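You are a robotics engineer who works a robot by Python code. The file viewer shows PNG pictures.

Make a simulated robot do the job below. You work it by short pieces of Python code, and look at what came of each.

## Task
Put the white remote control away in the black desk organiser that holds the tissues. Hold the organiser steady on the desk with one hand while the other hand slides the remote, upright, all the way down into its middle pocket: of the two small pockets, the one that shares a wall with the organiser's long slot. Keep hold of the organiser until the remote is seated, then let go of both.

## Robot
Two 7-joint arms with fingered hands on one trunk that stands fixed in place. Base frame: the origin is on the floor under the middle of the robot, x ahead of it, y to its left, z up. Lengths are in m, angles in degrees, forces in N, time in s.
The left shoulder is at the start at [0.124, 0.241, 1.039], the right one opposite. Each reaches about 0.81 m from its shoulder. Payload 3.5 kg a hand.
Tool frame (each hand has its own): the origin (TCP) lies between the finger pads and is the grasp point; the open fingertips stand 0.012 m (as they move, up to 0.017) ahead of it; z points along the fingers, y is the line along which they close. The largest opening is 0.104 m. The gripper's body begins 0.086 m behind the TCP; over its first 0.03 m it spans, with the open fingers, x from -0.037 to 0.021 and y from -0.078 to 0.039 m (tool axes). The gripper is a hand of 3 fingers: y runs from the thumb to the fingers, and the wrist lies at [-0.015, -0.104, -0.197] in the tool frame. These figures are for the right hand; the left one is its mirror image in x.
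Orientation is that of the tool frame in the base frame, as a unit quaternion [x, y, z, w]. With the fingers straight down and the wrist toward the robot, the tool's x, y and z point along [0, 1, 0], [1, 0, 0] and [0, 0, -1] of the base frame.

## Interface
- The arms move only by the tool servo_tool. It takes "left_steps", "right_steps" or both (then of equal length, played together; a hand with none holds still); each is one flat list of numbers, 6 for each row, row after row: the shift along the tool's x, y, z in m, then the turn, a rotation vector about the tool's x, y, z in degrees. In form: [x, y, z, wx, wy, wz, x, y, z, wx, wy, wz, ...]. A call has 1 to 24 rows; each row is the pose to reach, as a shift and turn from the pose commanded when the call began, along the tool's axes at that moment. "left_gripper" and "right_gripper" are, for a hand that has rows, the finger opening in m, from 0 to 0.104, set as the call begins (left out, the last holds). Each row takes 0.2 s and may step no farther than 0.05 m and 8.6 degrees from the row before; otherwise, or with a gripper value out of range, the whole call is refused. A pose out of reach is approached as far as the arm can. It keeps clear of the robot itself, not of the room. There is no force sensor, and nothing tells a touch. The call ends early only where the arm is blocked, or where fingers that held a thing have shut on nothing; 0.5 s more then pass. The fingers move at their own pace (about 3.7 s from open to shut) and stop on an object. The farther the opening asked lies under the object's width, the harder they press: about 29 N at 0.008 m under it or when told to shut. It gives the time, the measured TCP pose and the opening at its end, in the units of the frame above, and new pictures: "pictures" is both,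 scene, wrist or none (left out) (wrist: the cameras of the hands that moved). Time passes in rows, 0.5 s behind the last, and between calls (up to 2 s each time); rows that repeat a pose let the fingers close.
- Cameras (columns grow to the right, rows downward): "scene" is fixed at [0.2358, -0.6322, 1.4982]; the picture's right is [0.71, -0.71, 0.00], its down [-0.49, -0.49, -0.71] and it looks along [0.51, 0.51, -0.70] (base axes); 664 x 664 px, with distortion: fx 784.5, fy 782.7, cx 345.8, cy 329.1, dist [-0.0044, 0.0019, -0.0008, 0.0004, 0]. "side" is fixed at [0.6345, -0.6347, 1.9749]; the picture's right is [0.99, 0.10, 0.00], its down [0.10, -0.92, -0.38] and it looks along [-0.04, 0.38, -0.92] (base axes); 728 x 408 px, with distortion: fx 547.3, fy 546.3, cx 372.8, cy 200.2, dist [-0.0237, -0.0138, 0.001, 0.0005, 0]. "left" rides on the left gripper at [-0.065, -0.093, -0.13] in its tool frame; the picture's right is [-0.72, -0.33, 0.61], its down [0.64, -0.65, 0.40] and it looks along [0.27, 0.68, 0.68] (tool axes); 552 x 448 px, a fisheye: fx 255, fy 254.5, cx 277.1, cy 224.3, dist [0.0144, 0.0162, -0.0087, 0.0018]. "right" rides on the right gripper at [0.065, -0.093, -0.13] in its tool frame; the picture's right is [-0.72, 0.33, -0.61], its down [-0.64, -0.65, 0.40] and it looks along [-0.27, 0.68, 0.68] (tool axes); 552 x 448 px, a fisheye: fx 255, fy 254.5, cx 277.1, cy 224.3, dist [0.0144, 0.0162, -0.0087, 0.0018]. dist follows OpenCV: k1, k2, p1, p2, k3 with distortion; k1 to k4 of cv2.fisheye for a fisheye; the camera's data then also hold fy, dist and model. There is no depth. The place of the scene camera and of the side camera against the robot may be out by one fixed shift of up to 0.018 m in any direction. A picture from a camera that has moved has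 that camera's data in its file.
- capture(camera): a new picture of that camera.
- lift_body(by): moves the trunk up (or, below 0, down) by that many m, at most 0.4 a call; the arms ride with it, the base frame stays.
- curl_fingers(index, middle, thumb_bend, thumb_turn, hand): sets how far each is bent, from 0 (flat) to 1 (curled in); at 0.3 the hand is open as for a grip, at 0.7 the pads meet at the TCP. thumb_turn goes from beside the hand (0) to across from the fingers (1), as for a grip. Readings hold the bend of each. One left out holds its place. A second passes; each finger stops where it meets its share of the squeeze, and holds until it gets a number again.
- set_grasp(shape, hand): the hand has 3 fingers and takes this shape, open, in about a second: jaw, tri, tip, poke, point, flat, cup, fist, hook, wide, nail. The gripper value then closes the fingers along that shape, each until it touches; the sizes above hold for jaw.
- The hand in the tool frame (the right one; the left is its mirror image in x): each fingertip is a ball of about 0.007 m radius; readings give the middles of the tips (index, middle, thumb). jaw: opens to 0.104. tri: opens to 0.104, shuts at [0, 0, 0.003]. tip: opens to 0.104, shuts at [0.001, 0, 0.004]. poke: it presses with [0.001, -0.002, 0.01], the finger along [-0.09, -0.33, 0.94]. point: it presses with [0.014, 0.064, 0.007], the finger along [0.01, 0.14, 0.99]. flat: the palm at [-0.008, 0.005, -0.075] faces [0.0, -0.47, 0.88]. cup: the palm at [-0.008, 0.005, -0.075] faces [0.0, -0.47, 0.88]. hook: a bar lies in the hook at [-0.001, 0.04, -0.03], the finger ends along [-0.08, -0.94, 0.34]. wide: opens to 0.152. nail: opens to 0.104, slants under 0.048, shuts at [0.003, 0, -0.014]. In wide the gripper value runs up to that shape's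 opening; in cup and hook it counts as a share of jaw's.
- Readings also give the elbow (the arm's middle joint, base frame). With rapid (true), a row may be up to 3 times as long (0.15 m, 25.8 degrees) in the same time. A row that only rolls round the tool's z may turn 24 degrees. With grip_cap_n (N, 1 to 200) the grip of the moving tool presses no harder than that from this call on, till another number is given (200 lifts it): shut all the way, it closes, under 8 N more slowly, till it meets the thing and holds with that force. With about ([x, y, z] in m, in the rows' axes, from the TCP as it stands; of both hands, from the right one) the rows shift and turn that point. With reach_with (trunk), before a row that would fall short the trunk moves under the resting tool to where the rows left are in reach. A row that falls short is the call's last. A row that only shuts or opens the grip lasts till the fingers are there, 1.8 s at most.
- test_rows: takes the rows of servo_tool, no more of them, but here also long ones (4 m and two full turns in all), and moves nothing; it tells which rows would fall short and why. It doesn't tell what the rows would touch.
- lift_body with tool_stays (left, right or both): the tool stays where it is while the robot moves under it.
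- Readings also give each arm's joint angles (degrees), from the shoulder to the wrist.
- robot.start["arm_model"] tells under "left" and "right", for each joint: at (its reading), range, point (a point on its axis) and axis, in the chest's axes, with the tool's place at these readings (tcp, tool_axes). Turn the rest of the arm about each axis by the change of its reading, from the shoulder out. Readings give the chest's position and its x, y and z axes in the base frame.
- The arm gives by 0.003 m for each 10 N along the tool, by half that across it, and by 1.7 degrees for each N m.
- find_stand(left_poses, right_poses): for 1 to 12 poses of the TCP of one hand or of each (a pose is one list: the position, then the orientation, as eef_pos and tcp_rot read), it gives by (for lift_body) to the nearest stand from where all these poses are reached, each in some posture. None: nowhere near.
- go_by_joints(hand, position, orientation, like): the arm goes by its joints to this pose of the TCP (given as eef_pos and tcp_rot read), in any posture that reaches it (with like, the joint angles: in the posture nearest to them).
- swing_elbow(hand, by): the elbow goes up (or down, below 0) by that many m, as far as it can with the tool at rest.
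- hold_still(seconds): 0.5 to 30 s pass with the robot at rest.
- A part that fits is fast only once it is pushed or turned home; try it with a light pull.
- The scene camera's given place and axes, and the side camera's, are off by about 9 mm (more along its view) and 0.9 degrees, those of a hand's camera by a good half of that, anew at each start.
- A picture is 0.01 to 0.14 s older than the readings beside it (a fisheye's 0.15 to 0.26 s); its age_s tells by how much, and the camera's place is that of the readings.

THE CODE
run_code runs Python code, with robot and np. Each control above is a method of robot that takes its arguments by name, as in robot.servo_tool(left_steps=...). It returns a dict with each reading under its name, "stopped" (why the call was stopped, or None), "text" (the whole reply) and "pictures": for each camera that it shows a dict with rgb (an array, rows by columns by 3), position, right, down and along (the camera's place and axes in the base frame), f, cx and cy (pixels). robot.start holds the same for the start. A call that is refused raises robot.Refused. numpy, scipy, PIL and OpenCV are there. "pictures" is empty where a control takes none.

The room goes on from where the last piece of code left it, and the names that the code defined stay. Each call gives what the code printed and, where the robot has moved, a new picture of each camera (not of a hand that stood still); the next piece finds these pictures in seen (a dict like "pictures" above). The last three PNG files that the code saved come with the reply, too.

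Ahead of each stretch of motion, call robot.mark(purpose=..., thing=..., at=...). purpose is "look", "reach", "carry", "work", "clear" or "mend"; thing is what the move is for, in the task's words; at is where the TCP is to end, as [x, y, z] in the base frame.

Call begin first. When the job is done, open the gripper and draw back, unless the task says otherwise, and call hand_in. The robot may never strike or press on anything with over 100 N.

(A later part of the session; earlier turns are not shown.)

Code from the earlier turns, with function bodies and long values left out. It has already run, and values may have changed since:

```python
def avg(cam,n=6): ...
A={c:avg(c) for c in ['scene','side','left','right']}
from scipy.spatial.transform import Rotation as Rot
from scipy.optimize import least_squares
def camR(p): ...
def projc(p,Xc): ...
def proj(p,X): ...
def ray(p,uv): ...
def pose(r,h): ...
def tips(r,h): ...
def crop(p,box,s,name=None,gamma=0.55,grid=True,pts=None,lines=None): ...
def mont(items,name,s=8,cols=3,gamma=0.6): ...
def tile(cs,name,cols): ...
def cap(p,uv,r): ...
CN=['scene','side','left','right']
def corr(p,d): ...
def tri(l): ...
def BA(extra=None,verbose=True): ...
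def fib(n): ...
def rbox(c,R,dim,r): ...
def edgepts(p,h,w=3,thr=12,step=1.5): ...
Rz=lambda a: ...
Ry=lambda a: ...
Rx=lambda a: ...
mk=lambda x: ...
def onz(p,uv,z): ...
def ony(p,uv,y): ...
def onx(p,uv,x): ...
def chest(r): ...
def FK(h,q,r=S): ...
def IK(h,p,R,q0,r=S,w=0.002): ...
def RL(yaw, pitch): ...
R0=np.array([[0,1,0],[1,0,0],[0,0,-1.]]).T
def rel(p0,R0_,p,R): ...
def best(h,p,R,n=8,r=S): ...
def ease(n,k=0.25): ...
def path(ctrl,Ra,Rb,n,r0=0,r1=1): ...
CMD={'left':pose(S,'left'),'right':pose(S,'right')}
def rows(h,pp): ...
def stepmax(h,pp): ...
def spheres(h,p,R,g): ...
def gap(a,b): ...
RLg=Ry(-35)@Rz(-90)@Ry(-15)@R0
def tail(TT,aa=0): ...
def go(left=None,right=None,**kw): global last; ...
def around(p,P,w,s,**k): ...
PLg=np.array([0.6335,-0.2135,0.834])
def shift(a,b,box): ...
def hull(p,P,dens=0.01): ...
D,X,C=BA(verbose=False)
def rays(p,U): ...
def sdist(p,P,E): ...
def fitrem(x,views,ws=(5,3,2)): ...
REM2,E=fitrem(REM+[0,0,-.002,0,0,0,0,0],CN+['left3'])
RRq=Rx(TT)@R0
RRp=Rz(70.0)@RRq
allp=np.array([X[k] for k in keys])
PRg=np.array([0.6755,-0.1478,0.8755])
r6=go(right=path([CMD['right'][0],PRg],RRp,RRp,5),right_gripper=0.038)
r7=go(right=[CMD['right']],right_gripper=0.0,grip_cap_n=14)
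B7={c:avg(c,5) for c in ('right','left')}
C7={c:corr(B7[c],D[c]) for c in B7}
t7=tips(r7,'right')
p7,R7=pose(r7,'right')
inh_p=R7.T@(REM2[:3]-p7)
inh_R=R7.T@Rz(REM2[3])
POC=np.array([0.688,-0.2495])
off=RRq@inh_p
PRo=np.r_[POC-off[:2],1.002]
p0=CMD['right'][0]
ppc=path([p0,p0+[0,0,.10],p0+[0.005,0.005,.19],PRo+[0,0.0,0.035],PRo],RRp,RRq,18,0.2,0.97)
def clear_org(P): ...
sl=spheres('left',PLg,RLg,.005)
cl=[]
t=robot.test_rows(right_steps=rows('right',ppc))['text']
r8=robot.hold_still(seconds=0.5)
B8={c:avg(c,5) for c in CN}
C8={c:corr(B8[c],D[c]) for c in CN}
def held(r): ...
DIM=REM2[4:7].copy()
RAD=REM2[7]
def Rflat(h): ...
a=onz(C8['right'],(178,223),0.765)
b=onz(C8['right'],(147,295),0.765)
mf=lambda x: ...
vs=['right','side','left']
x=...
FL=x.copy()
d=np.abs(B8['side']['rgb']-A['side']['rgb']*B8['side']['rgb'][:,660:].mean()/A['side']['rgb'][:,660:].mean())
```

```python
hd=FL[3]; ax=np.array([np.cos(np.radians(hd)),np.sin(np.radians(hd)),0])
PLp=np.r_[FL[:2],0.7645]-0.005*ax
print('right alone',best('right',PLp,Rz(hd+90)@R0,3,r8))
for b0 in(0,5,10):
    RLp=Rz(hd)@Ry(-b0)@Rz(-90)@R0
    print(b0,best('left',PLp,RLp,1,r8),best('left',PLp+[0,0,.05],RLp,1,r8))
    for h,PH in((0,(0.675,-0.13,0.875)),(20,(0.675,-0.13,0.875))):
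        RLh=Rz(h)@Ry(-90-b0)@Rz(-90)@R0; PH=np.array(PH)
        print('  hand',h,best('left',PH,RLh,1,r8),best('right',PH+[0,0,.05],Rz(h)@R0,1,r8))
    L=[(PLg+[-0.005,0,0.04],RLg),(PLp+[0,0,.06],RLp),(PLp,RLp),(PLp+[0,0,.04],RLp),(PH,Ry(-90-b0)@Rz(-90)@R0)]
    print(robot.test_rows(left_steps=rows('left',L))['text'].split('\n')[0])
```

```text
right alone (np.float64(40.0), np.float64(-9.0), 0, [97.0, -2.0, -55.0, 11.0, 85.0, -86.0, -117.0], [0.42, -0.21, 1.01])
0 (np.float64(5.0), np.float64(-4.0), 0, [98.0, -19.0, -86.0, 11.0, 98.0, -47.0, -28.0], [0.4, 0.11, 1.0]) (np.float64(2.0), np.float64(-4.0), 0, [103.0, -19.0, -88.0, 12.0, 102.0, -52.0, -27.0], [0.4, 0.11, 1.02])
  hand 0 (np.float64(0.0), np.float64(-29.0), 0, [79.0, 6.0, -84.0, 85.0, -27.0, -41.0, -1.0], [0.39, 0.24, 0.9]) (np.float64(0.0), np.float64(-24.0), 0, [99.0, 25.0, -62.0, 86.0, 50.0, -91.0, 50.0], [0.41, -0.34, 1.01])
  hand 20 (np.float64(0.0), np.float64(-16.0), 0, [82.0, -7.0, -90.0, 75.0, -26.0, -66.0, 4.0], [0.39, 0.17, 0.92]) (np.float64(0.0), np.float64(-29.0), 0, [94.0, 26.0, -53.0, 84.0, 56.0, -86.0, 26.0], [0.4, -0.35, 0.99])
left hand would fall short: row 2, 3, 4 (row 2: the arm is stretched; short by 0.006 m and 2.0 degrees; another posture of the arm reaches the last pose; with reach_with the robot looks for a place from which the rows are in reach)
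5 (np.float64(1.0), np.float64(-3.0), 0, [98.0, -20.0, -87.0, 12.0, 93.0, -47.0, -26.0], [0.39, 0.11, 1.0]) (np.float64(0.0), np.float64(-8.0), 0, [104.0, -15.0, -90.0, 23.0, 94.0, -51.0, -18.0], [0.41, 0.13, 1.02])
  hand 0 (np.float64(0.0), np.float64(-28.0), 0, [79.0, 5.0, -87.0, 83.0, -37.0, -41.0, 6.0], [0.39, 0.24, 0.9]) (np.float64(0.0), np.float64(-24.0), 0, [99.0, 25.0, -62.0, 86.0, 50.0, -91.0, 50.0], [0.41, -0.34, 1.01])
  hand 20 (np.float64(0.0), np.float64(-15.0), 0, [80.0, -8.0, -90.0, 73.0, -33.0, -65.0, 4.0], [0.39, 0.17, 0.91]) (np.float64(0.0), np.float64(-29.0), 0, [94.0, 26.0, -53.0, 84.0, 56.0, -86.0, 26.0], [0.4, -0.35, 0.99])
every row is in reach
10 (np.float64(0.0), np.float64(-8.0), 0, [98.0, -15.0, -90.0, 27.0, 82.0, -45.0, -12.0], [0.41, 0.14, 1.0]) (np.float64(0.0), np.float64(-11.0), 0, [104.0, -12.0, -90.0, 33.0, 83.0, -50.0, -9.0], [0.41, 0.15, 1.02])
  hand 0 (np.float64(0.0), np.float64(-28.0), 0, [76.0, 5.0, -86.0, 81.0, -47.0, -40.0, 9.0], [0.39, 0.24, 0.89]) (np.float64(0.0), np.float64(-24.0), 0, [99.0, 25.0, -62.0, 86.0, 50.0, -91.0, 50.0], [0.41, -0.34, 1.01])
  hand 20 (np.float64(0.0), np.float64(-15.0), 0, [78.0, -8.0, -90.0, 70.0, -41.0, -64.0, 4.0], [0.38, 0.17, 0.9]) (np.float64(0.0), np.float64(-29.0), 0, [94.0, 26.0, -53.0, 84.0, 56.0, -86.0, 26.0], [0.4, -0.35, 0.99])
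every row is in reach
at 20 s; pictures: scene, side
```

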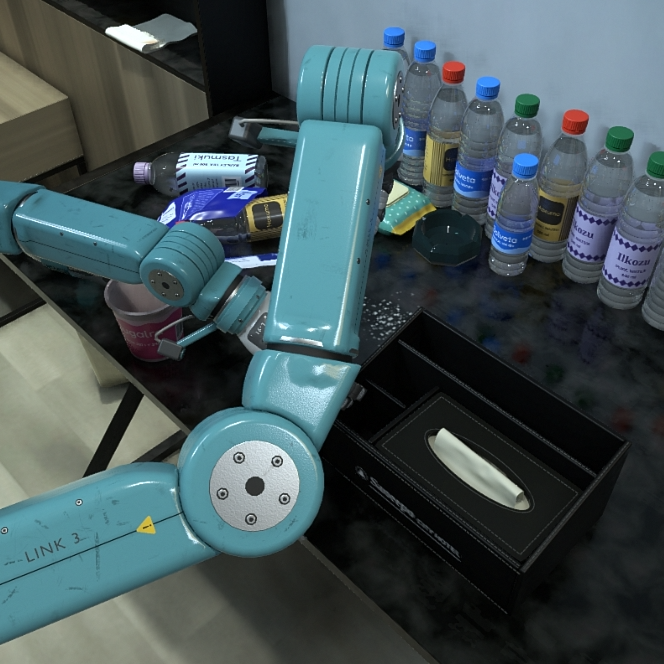

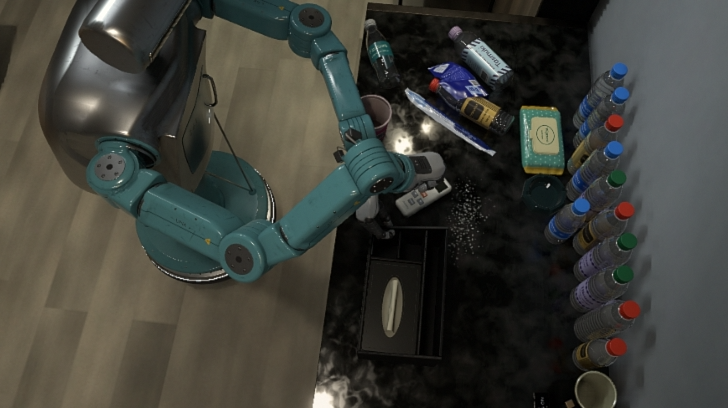

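```python
def spheres(h,p,R,g):
    o=g/2+0.008; L=[]
    def seg(a,b,ra,rb,n=7):
        for t in np.linspace(0,1,n): L.append(np.r_[np.array(a)*(1-t)+np.array(b)*t,ra*(1-t)+rb*t])
    k=np.clip(1.15-g/0.1,0,1.1)
    for xt,xk in((.006,.012),(-.011,-.015)):
        dip=(xt+(xk-xt)*.25,o+.009*k,-.013); pip=(xt+(xk-xt)*.5,o+.016*k-.01*(1-k),-.034)
        seg((xt,o,.003),dip,.0075,.0085); seg(dip,pip,.0085,.0095); seg(pip,(xk,.024,-.08),.0095,.012)
    ip=(0,-o-.012*k,-.018); mp=(0,-o-.03*k,-.05)
    seg((0,-o,.003),ip,.008,.009); seg(ip,mp,.009,.014); seg(mp,(0,-.045,-.098),.014,.024)
    seg((-.006,.008,-.098),(-.012,-.04,-.125),.028,.035); seg((-.015,-.065,-.145),(-.015,-.104,-.197),.042,.055)
    seg((.065,-.093,-.13),(.02,-.09,-.17),.022,.012)
    L=np.array(L)
    if h=='left': L[:,0]*=-1
    return p+L[:,:3]@R.T,L[:,3]
DESK=0.750
def org_pts():
    P=[]; g=lambda a,b:np.linspace(a,b,int(abs(b-a)/0.002)+2)
    def wall(x0,x1,y0,y1,top):
        for x in g(x0,x1):
            for y in g(y0,y1):
                t=top(x) if callable(top) else top
                P.extend([(x,y,z) for z in np.arange(t,DESK,-0.004)])
    sl=lambda x:0.8383+(x-0.5985)*0.262
    wall(.596,.761,-.2172,-.2118,sl); wall(.596,.601,-.33,-.212,.838); wall(.756,.761,-.33,-.212,.8805); wall(.7148,.719,-.33,-.212,.8635); wall(.660,.6635,-.283,-.212,.843); wall(.596,.715,-.287,-.2815,.838)
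    return np.array(P)
from scipy.spatial import cKDTree
OT=cKDTree(org_pts())
CT=cKDTree([(0.569+r*np.cos(a),0.076+r*np.sin(a),z) for z,r in zip(np.linspace(.75,.845,12),np.linspace(.036,.048,12)) for a in np.linspace(0,6.28,40)])
def env(s): return round(float((OT.query(s[0])[0]-s[1]).min()),3),round(float((CT.query(s[0])[0]-s[1]).min()),3),round(float((s[0][:,2]-s[1]).min()-DESK),3)
b0=8; RLp=Rz(hd)@Ry(-b0)@Rz(-90)@R0; PLp=np.r_[FL[:2],0.764]-0.005*ax
PLq=PLp+[0,0,0.035]
ppl=[CMD['left']]+path([PLg,PLg+[-0.025,0,0.085],PLg+[0,0.045,0.085],PLq+[-0.012,-0.008,0.07],PLq],RLg,RLp,15,0.22,0.95)
print(stepmax('left',ppl))
sr=spheres('right',*CMD['right'],0)
for i,(p,R) in enumerate(ppl):
    s=spheres('left',p,R,min(.074,.003+.0056*(i+1))); print(p.round(3),env(s),gap(s,sr)[0])
print(robot.test_rows(left_steps=rows('left',ppl+[(PLp,RLp)]))['text'])
```

```text
(np.float64(0.02), np.float64(5.9))
[ 0.634 -0.214  0.834] (0.001, 0.105, 0.071) 0.097
[ 0.632 -0.213  0.838] (0.004, 0.108, 0.074) 0.096
[ 0.629 -0.213  0.849] (0.006, 0.113, 0.085) 0.091
[ 0.626 -0.21   0.865] (0.016, 0.118, 0.101) 0.085
[ 0.625 -0.203  0.883] (0.031, 0.122, 0.118) 0.079
[ 0.63  -0.189  0.895] (0.041, 0.132, 0.129) 0.066
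[ 0.64  -0.173  0.897] (0.04, 0.134, 0.13) 0.055
[ 0.652 -0.158  0.892] (0.037, 0.132, 0.125) 0.047
[ 0.663 -0.144  0.883] (0.035, 0.129, 0.117) 0.044
[ 0.673 -0.132  0.872] (0.037, 0.125, 0.106) 0.046
[ 0.684 -0.121  0.859] (0.04, 0.117, 0.094) 0.052
[ 0.693 -0.112  0.845] (0.046, 0.11, 0.08) 0.064
[ 0.701 -0.104  0.829] (0.053, 0.106, 0.066) 0.079
[ 0.706 -0.1    0.814] (0.058, 0.105, 0.052) 0.092
[ 0.709 -0.097  0.803] (0.06, 0.104, 0.042) 0.098
[ 0.71  -0.097  0.799] (0.061, 0.104, 0.038) 0.1
every row is in reach
left fingertips at the last pose, as now bent (base frame): [[0.711, -0.106, 0.759], [0.724, -0.097, 0.761], [0.705, -0.09, 0.761]]
at 20 s; pictures: scene, side
```

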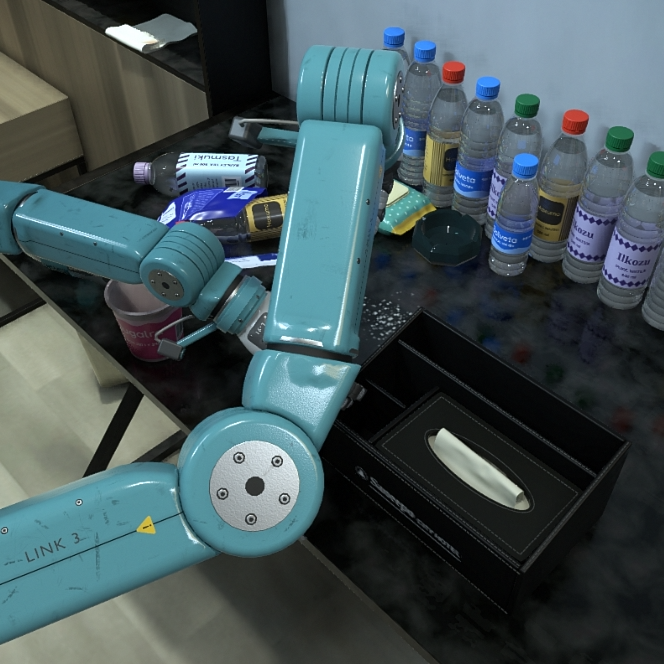

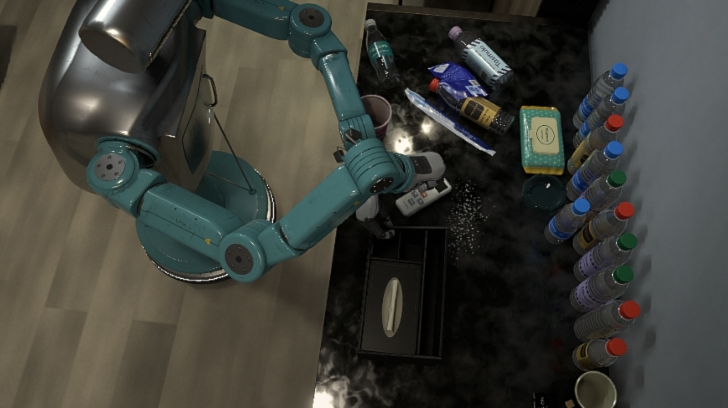

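```python
def go(left=None,right=None,**kw):
    global last
    a={}
    if left: a['left_steps']=rows('left',left)
    if right: a['right_steps']=rows('right',right)
    r=robot.servo_tool(**a,**kw); last=r
    print('t',r['time_s'],'stopped',r['stopped'])
    for h,pp in(('left',left),('right',right)):
        if pp:
            p,R=pose(r,h); CMD[h]=pp[-1] if r['stopped'] is None else (p,R)
            print(h,p,'err mm',((p-pp[-1][0])*1000).round(1),'deg',np.degrees(Rot.from_matrix(R@pp[-1][1].T).as_rotvec()).round(2),'q',r[h+'_joint angles'])
    for h in('left','right'): print(' ',h,r[h+'_finger_gap'],r[h+'_bend'],r[h+'_fingertips'])
    ex=[l for l in r['text'].split('\n') if not l.startswith(('time_s','left_','right_','trunk','chest','left joints','right joints'))]
    if ex: print(ex)
    return r
robot.mark(purpose='mend',thing='white remote control',at=PLp.tolist())
r9=go(left=[CMD['left']],left_gripper=0.016)
r9=go(left=ppl[1:],left_gripper=0.070)
r9=robot.hold_still(seconds=0.5)
B9={c:avg(c,5) for c in CN}; C9={c:corr(B9[c],D[c]) for c in CN}; t9=tips(r9,'left'); print(pose(r9,'left')[0],t9)
def show(p,P,pts,w,s,gamma=0.5):
    h=hull(p,P); m=((h.max(0)+h.min(0))/2).astype(int); H,W=p['rgb'].shape[:2]
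    x0,y0=int(np.clip(m[0]-w,0,W-2*w)),int(np.clip(m[1]-w,0,H-2*w))
    return crop(p,(x0,y0,x0+2*w,y0+2*w),s,gamma=gamma,pts=proj(p,pts),lines=[h])
tile([show(C9['left'],mf(FL),t9,110,4),show(C9['right'],mf(FL),t9,60,6)],'a.png',2)
```

```text
t 21.2 stopped None
left [ 0.6341 -0.2123  0.8342] err mm [0.6 1.2 0.2] deg [-0.01  0.28  0.23] q [96.5, -5.6, -86.6, 61.2, 77.3, -29.2, -39.7]
  left 0.0129 [0.63, 0.63, 0.66, 1.0] [[-0.006, 0.0148, 0.0038], [0.0108, 0.0157, 0.0036], [-0.0002, -0.0168, 0.0037]]
  right 0.0 [0.7, 0.71, 0.7, 1.0] [[0.0063, 0.0045, 0.0051], [-0.0107, 0.003, 0.0042], [-0.0005, -0.0052, 0.0034]]
t 24.6 stopped None
left [ 0.7095 -0.0958  0.7975] err mm [-0.1  1.2 -1.5] deg [0.09 0.14 0.35] q [100.3, -13.9, -83.3, 27.8, 79.6, -50.7, -12.9]
  left 0.0693 [0.43, 0.43, 0.44, 0.99] [[-0.0061, 0.0402, 0.0034], [0.0112, 0.0425, 0.0042], [-0.0006, -0.0427, 0.0028]]
  right 0.0 [0.7, 0.71, 0.7, 1.0] [[0.0072, 0.0048, 0.0046], [-0.0107, 0.003, 0.0042], [0.0003, -0.0051, 0.0029]]
scene 0.66776547881995 None
side 0.6393686219553536 None
left 2.1973288974942853 None
right 2.3410626163745647 None
[ 0.7096 -0.0961  0.7979] [[ 0.7301 -0.1311  0.7936]
 [ 0.7451 -0.1222  0.7952]
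 [ 0.683  -0.0627  0.7952]]
at 25 s; pictures: scene, left, side, a.png
```

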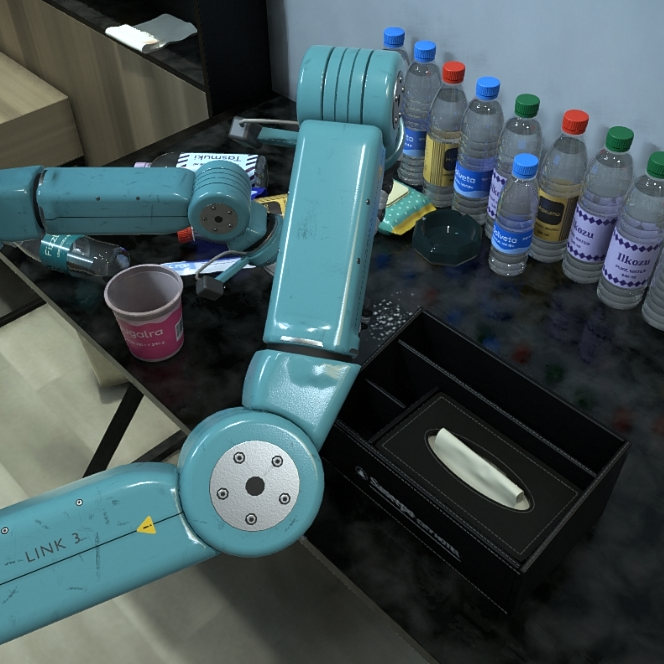

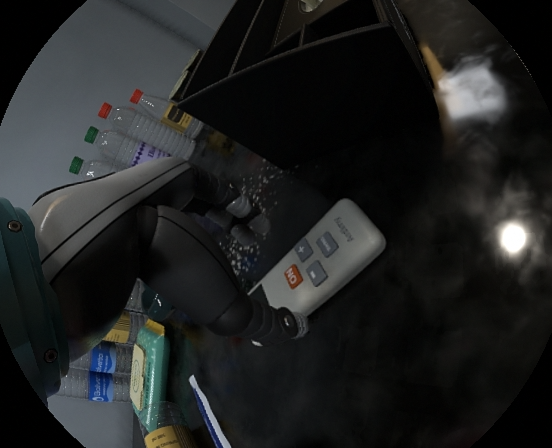

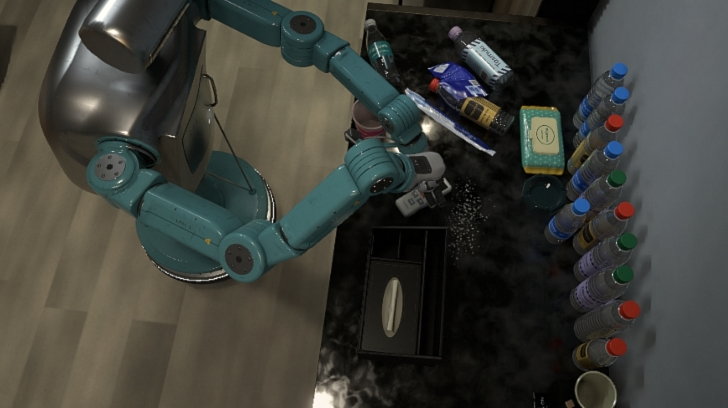

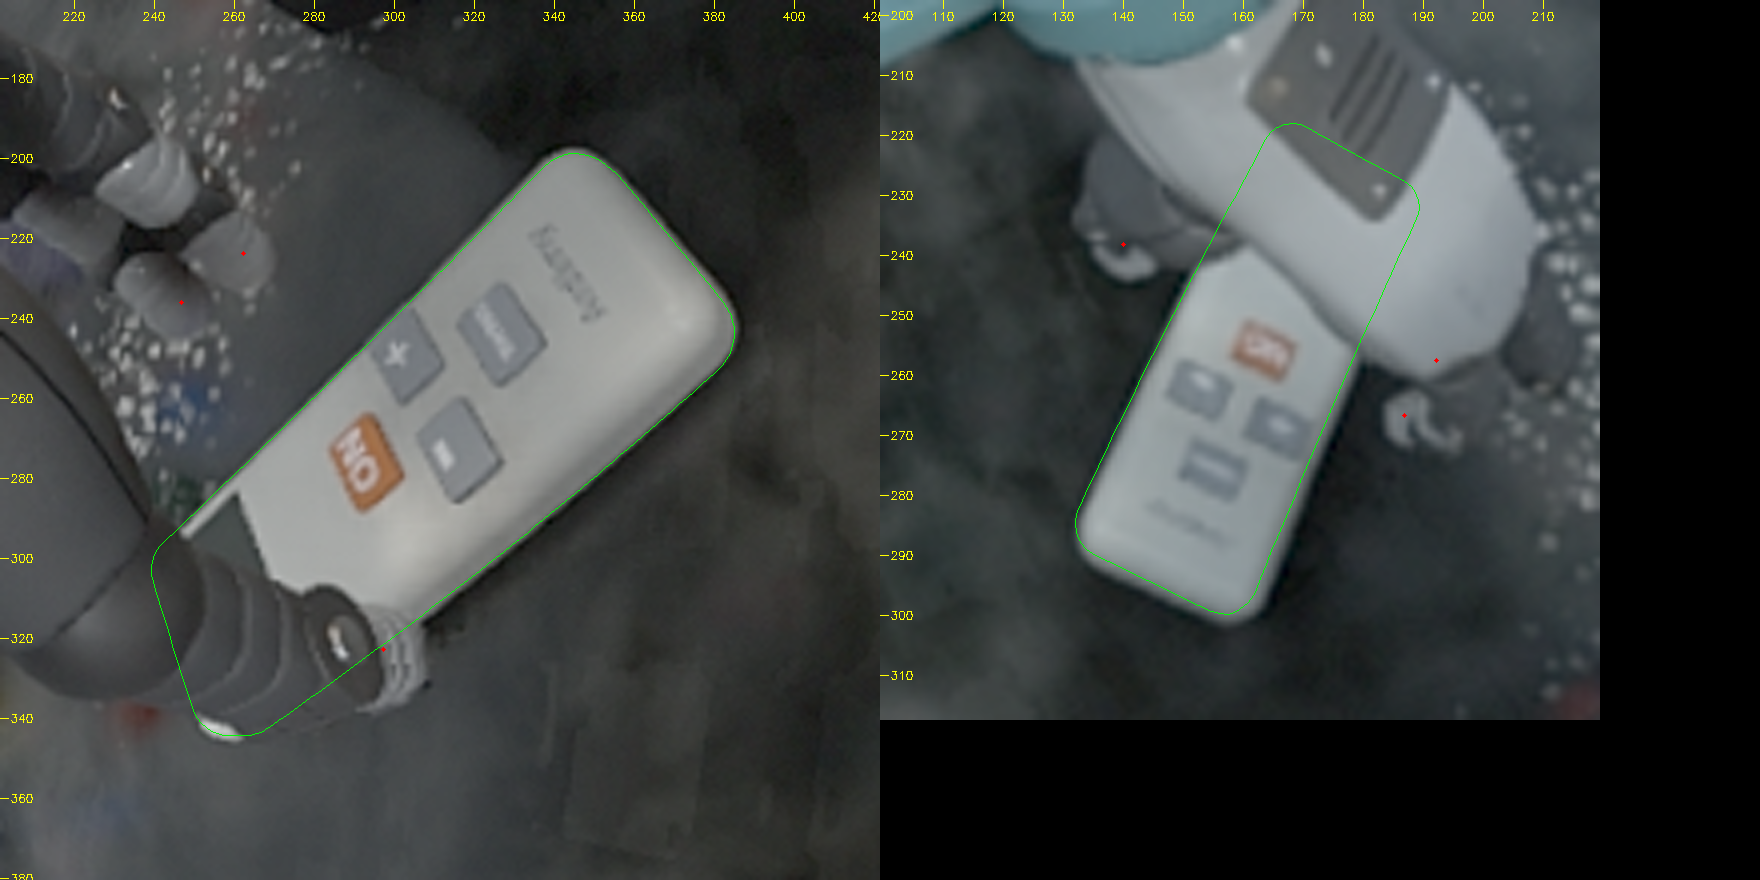

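```python
PLp=PLp+[0.0003,-0.0012,0.0012]
robot.mark(purpose='mend',thing='white remote control',at=PLp.tolist())
r10=go(left=path([CMD['left'][0],PLp],RLp,RLp,5),left_gripper=0.066)
assert r10['stopped'] is None
r11=go(left=[CMD['left']],left_gripper=0.0,grip_cap_n=200)
def snap(cs=CN,n=4):
    out={}
    for c in cs:
        ps=[robot.capture(camera=c)['pictures'][c] for i in range(n)]; p=dict(ps[-1]); p['rgb']=np.mean([q['rgb'] for q in ps],axis=0); out[c]=p
    return out,{c:corr(out[c],D[c]) for c in cs}
B11,C11=snap(); t11=tips(r11,'left'); print(t11)
tile([show(C11['left'],mf(FL),t11,110,4),show(C11['right'],mf(FL),t11,60,6)],'a.png',2)
```

```text
t 26.5 stopped None
left [ 0.7101 -0.0968  0.7646] err mm [ 0.2  1.4 -0.6] deg [0.09 0.14 0.35] q [96.9, -17.7, -82.0, 19.6, 79.8, -47.3, -18.6]
  left 0.0674 [0.44, 0.44, 0.44, 0.99] [[-0.0069, 0.0396, 0.0042], [0.0108, 0.0404, 0.0038], [0.0003, -0.0404, 0.0027]]
  right 0.0 [0.7, 0.71, 0.7, 1.0] [[0.0072, 0.0048, 0.0046], [-0.0107, 0.003, 0.0042], [0.0003, -0.0051, 0.0029]]
t 28.4 stopped None
left [ 0.7104 -0.0966  0.7646] err mm [ 0.5  1.6 -0.6] deg [0.24 0.07 0.36] q [96.9, -17.7, -82.0, 19.6, 79.7, -47.2, -18.5]
  left 0.0392 [0.54, 0.54, 0.55, 1.0] [[-0.0064, 0.0273, 0.0038], [0.0115, 0.0285, 0.0041], [0.0005, -0.0311, 0.0034]]
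  right 0.0 [0.7, 0.71, 0.7, 1.0] [[0.0055, 0.0046, 0.005], [-0.0107, 0.003, 0.0042], [-0.0007, -0.0046, 0.0037]]
[[ 0.7228 -0.1216  0.7598]
 [ 0.7374 -0.1115  0.762 ]
 [ 0.6919 -0.0716  0.7614]]
at 28 s; pictures: scene, left, side, a.png
```

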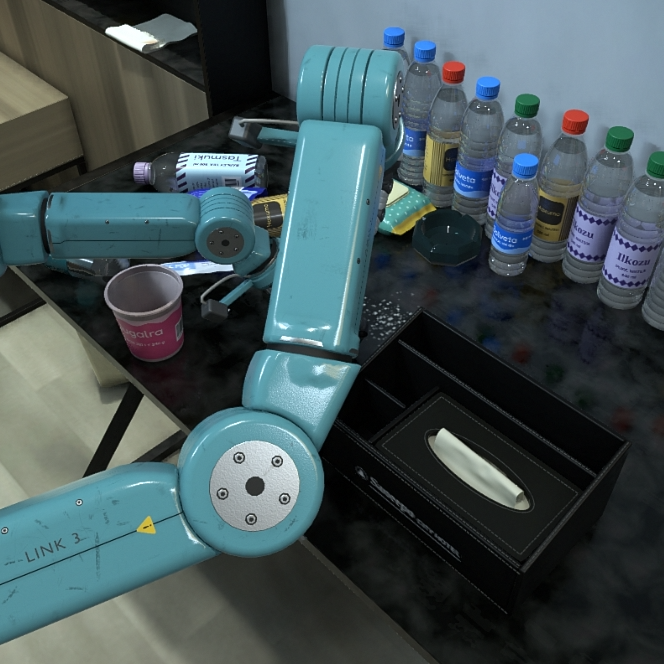

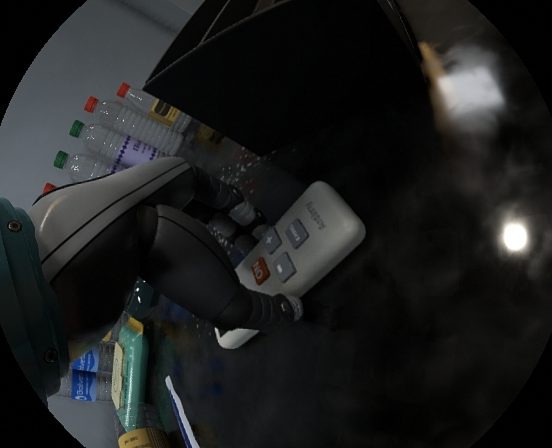

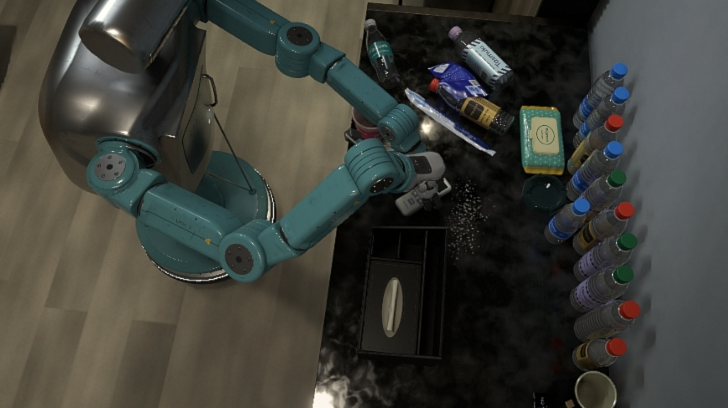

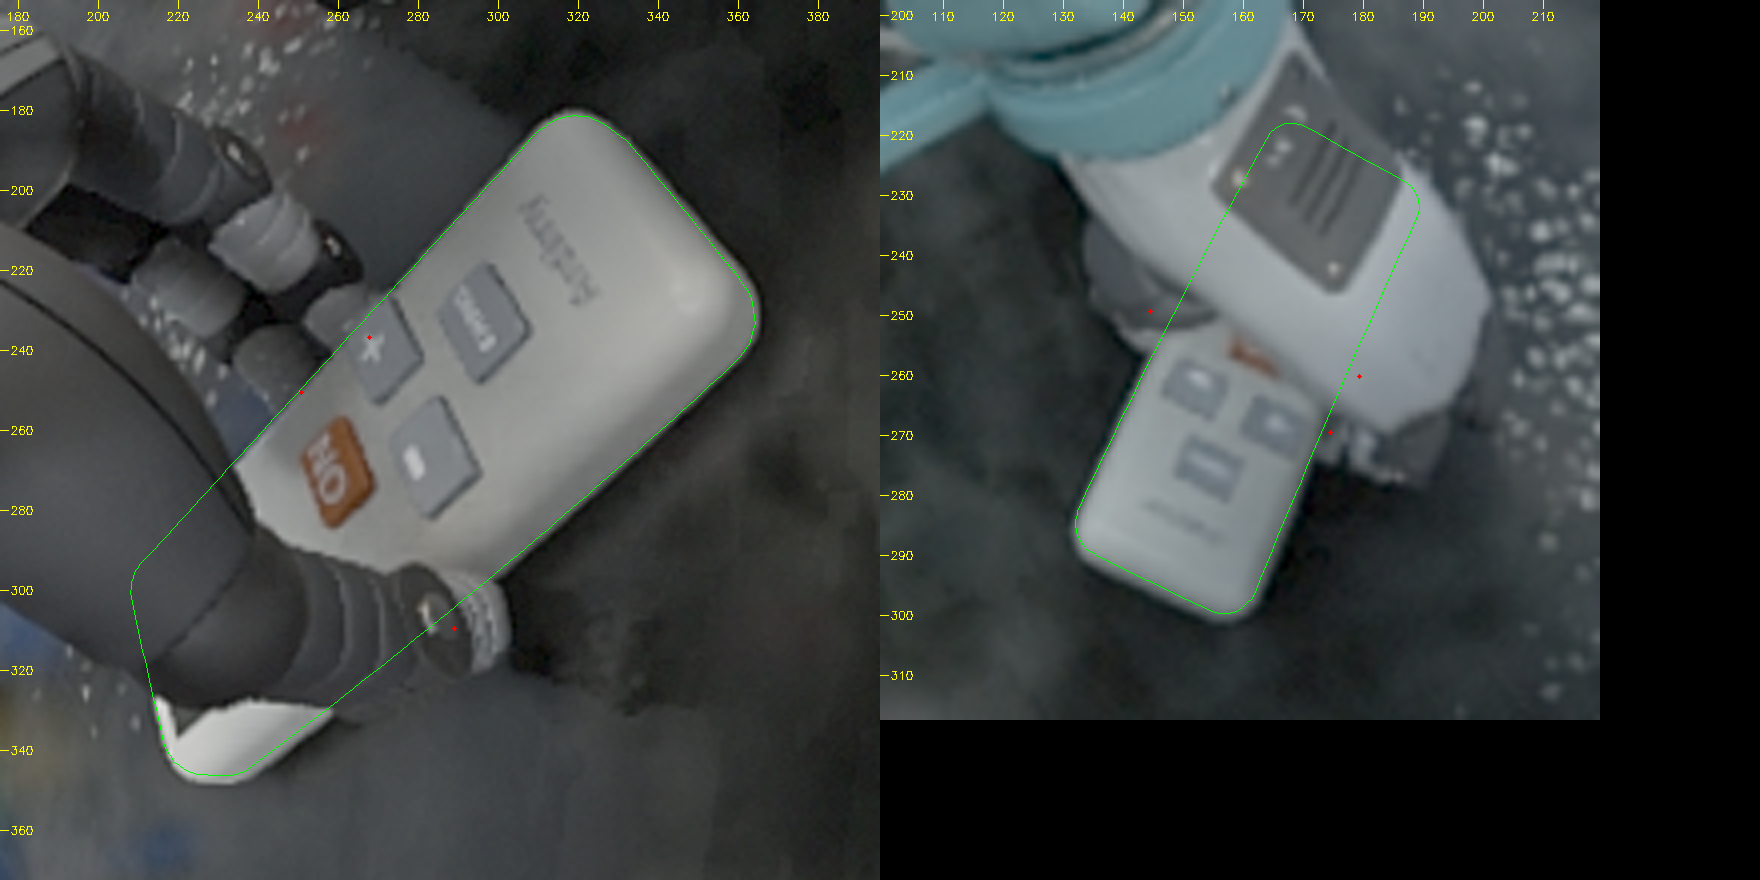

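```python
def fit6(Cs,c,R,ws=(5,3,2),prior=(0.01,6),verbose=True,thr=12):
    x=np.zeros(6); m=lambda x:rbox(c+x[:3]/1000,Rot.from_rotvec(np.radians(x[3:])).as_matrix()@R,DIM,RAD)
    for w in ws:
        E=[edgepts(p,hull(p,m(x)),w,thr) for p in Cs]
        f=lambda x:np.concatenate([sdist(p,m(x),e) for p,e in zip(Cs,E) if len(e)]+[x[:3]/(prior[0]*1000),x[3:]/prior[1]])
        jac=lambda x:np.array([(f(x+d)-f(x-d))/0.1 for d in np.eye(6)*0.05]).T
        s=least_squares(f,x,jac=jac,loss='cauchy',f_scale=0.6,max_nfev=25); x=s.x
    if verbose: print('fit d mm/deg',x.round(2),'n',[len(e) for e in E],'med',np.median(np.abs(s.fun)).round(2))
    return c+x[:3]/1000,Rot.from_rotvec(np.radians(x[3:])).as_matrix()@R
c11,R11=fit6([C11['left']],FL[:3],Rflat(hd))
p,R=pose(r11,'left'); inL=(R.T@(c11-p),R.T@R11); print(inL[0])
def inhand(r,h,g):
    p,R=pose(r,h); return p+R@g[0],R@g[1]
robot.mark(purpose='mend',thing='white remote control',at=[0.665,-0.14,0.90])
r12=go(left=path([PLp,PLp+[0,0,.015]],RLp,RLp,3))
B12,C12=snap(('left','right')); t12=tips(r12,'left')
print('shift in hand picture',shift(B11['left'],B12['left'],(275,215,315,275)))
cc,RR=inhand(r12,'left',inL)
tile([show(C12['left'],rbox(cc,RR,DIM,RAD),t12,110,4),show(C12['right'],rbox(cc,RR,DIM,RAD),t12,60,6)],'a.png',2)
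```

```text
fit d mm/deg [-1.29  0.59  0.44 -0.27 -0.34  0.94] n [231] med 0.08
[ 0.0029 -0.0014  0.0042]
t 29.4 stopped None
left [ 0.7096 -0.0977  0.7806] err mm [-0.3  0.5  0.4] deg [0.09 0.14 0.35] q [98.3, -16.0, -82.1, 23.5, 78.9, -49.0, -15.7]
  left 0.0382 [0.54, 0.54, 0.55, 1.0] [[-0.0064, 0.0273, 0.0038], [0.0106, 0.0267, 0.0035], [0.0005, -0.0311, 0.0034]]
  right 0.0 [0.7, 0.71, 0.7, 1.0] [[0.0055, 0.0046, 0.005], [-0.0107, 0.003, 0.0042], [-0.0007, -0.0046, 0.0037]]
shift in hand picture (array([-0.65, -0.13], dtype=float32), 0.977)
at 29 s; pictures: scene, left, side, a.png
```

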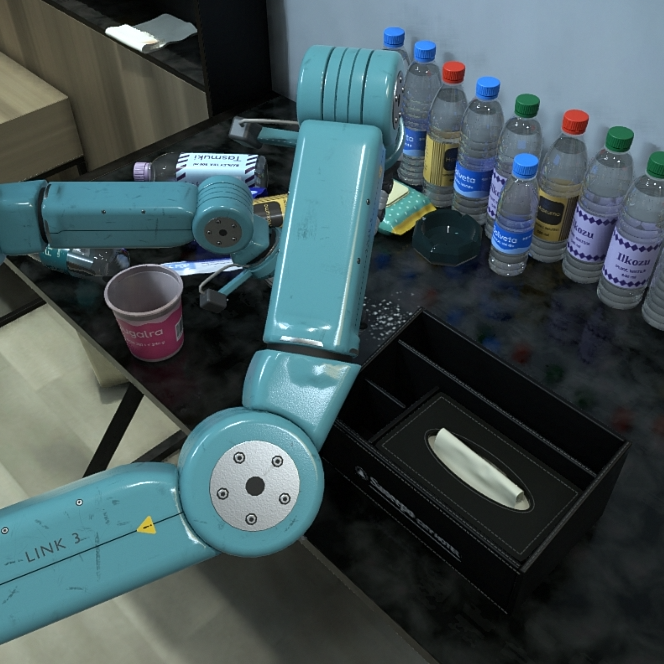

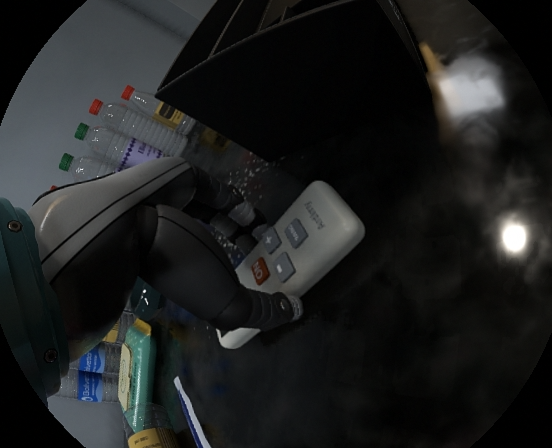

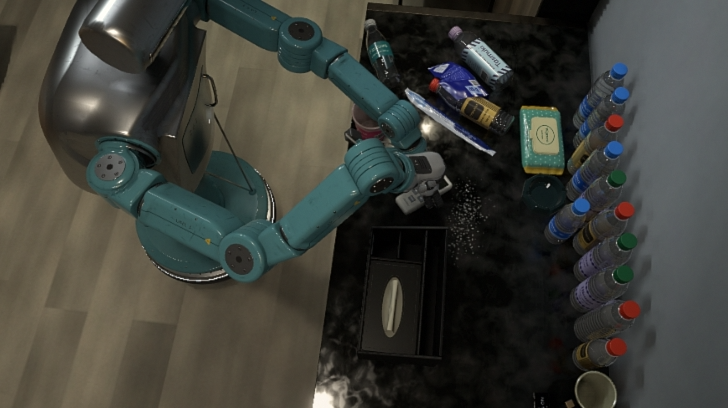

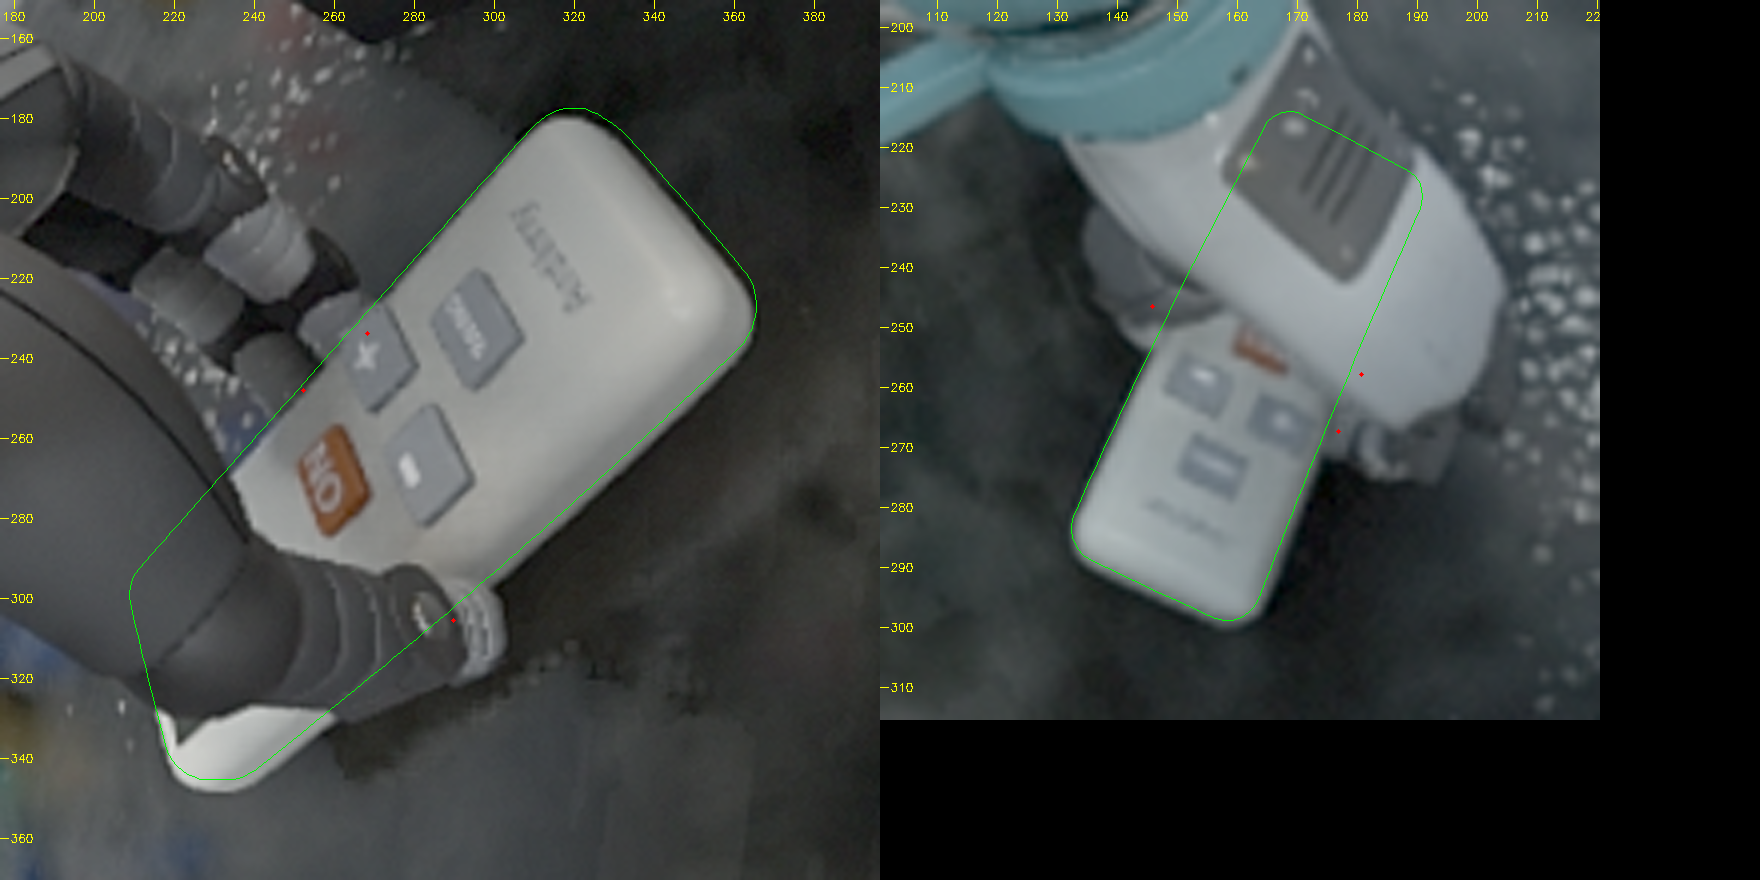

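```python
c12,R12=fit6([C12['left']],*inhand(r12,'left',inL))
r13=robot.hold_still(seconds=1.0); print(r13['left_finger_gap'],r13['left_fingertips'])
B13,C13=snap(('left','right')); t13=tips(r13,'left')
print('shift in hand picture',shift(B12['left'],B13['left'],(275,215,315,275)))
c13,R13=fit6([C13['left']],*inhand(r13,'left',inL))
tile([show(C13['left'],rbox(c13,R13,DIM,RAD),t13,110,4),show(C13['right'],rbox(c13,R13,DIM,RAD),t13,60,6)],'a.png',2)
```

```text
fit d mm/deg [ 0.24  2.28 -0.29 -0.5   0.63  0.11] n [232] med 0.09
0.0382 [[-0.0064, 0.0273, 0.0038], [0.0106, 0.0267, 0.0035], [0.0005, -0.0311, 0.0034]]
shift in hand picture (array([-0.03, -0.03], dtype=float32), 0.998)
fit d mm/deg [ 0.24  2.25 -0.35 -0.46  0.67  0.04] n [231] med 0.09
at 30 s; pictures: scene, side, a.png
```

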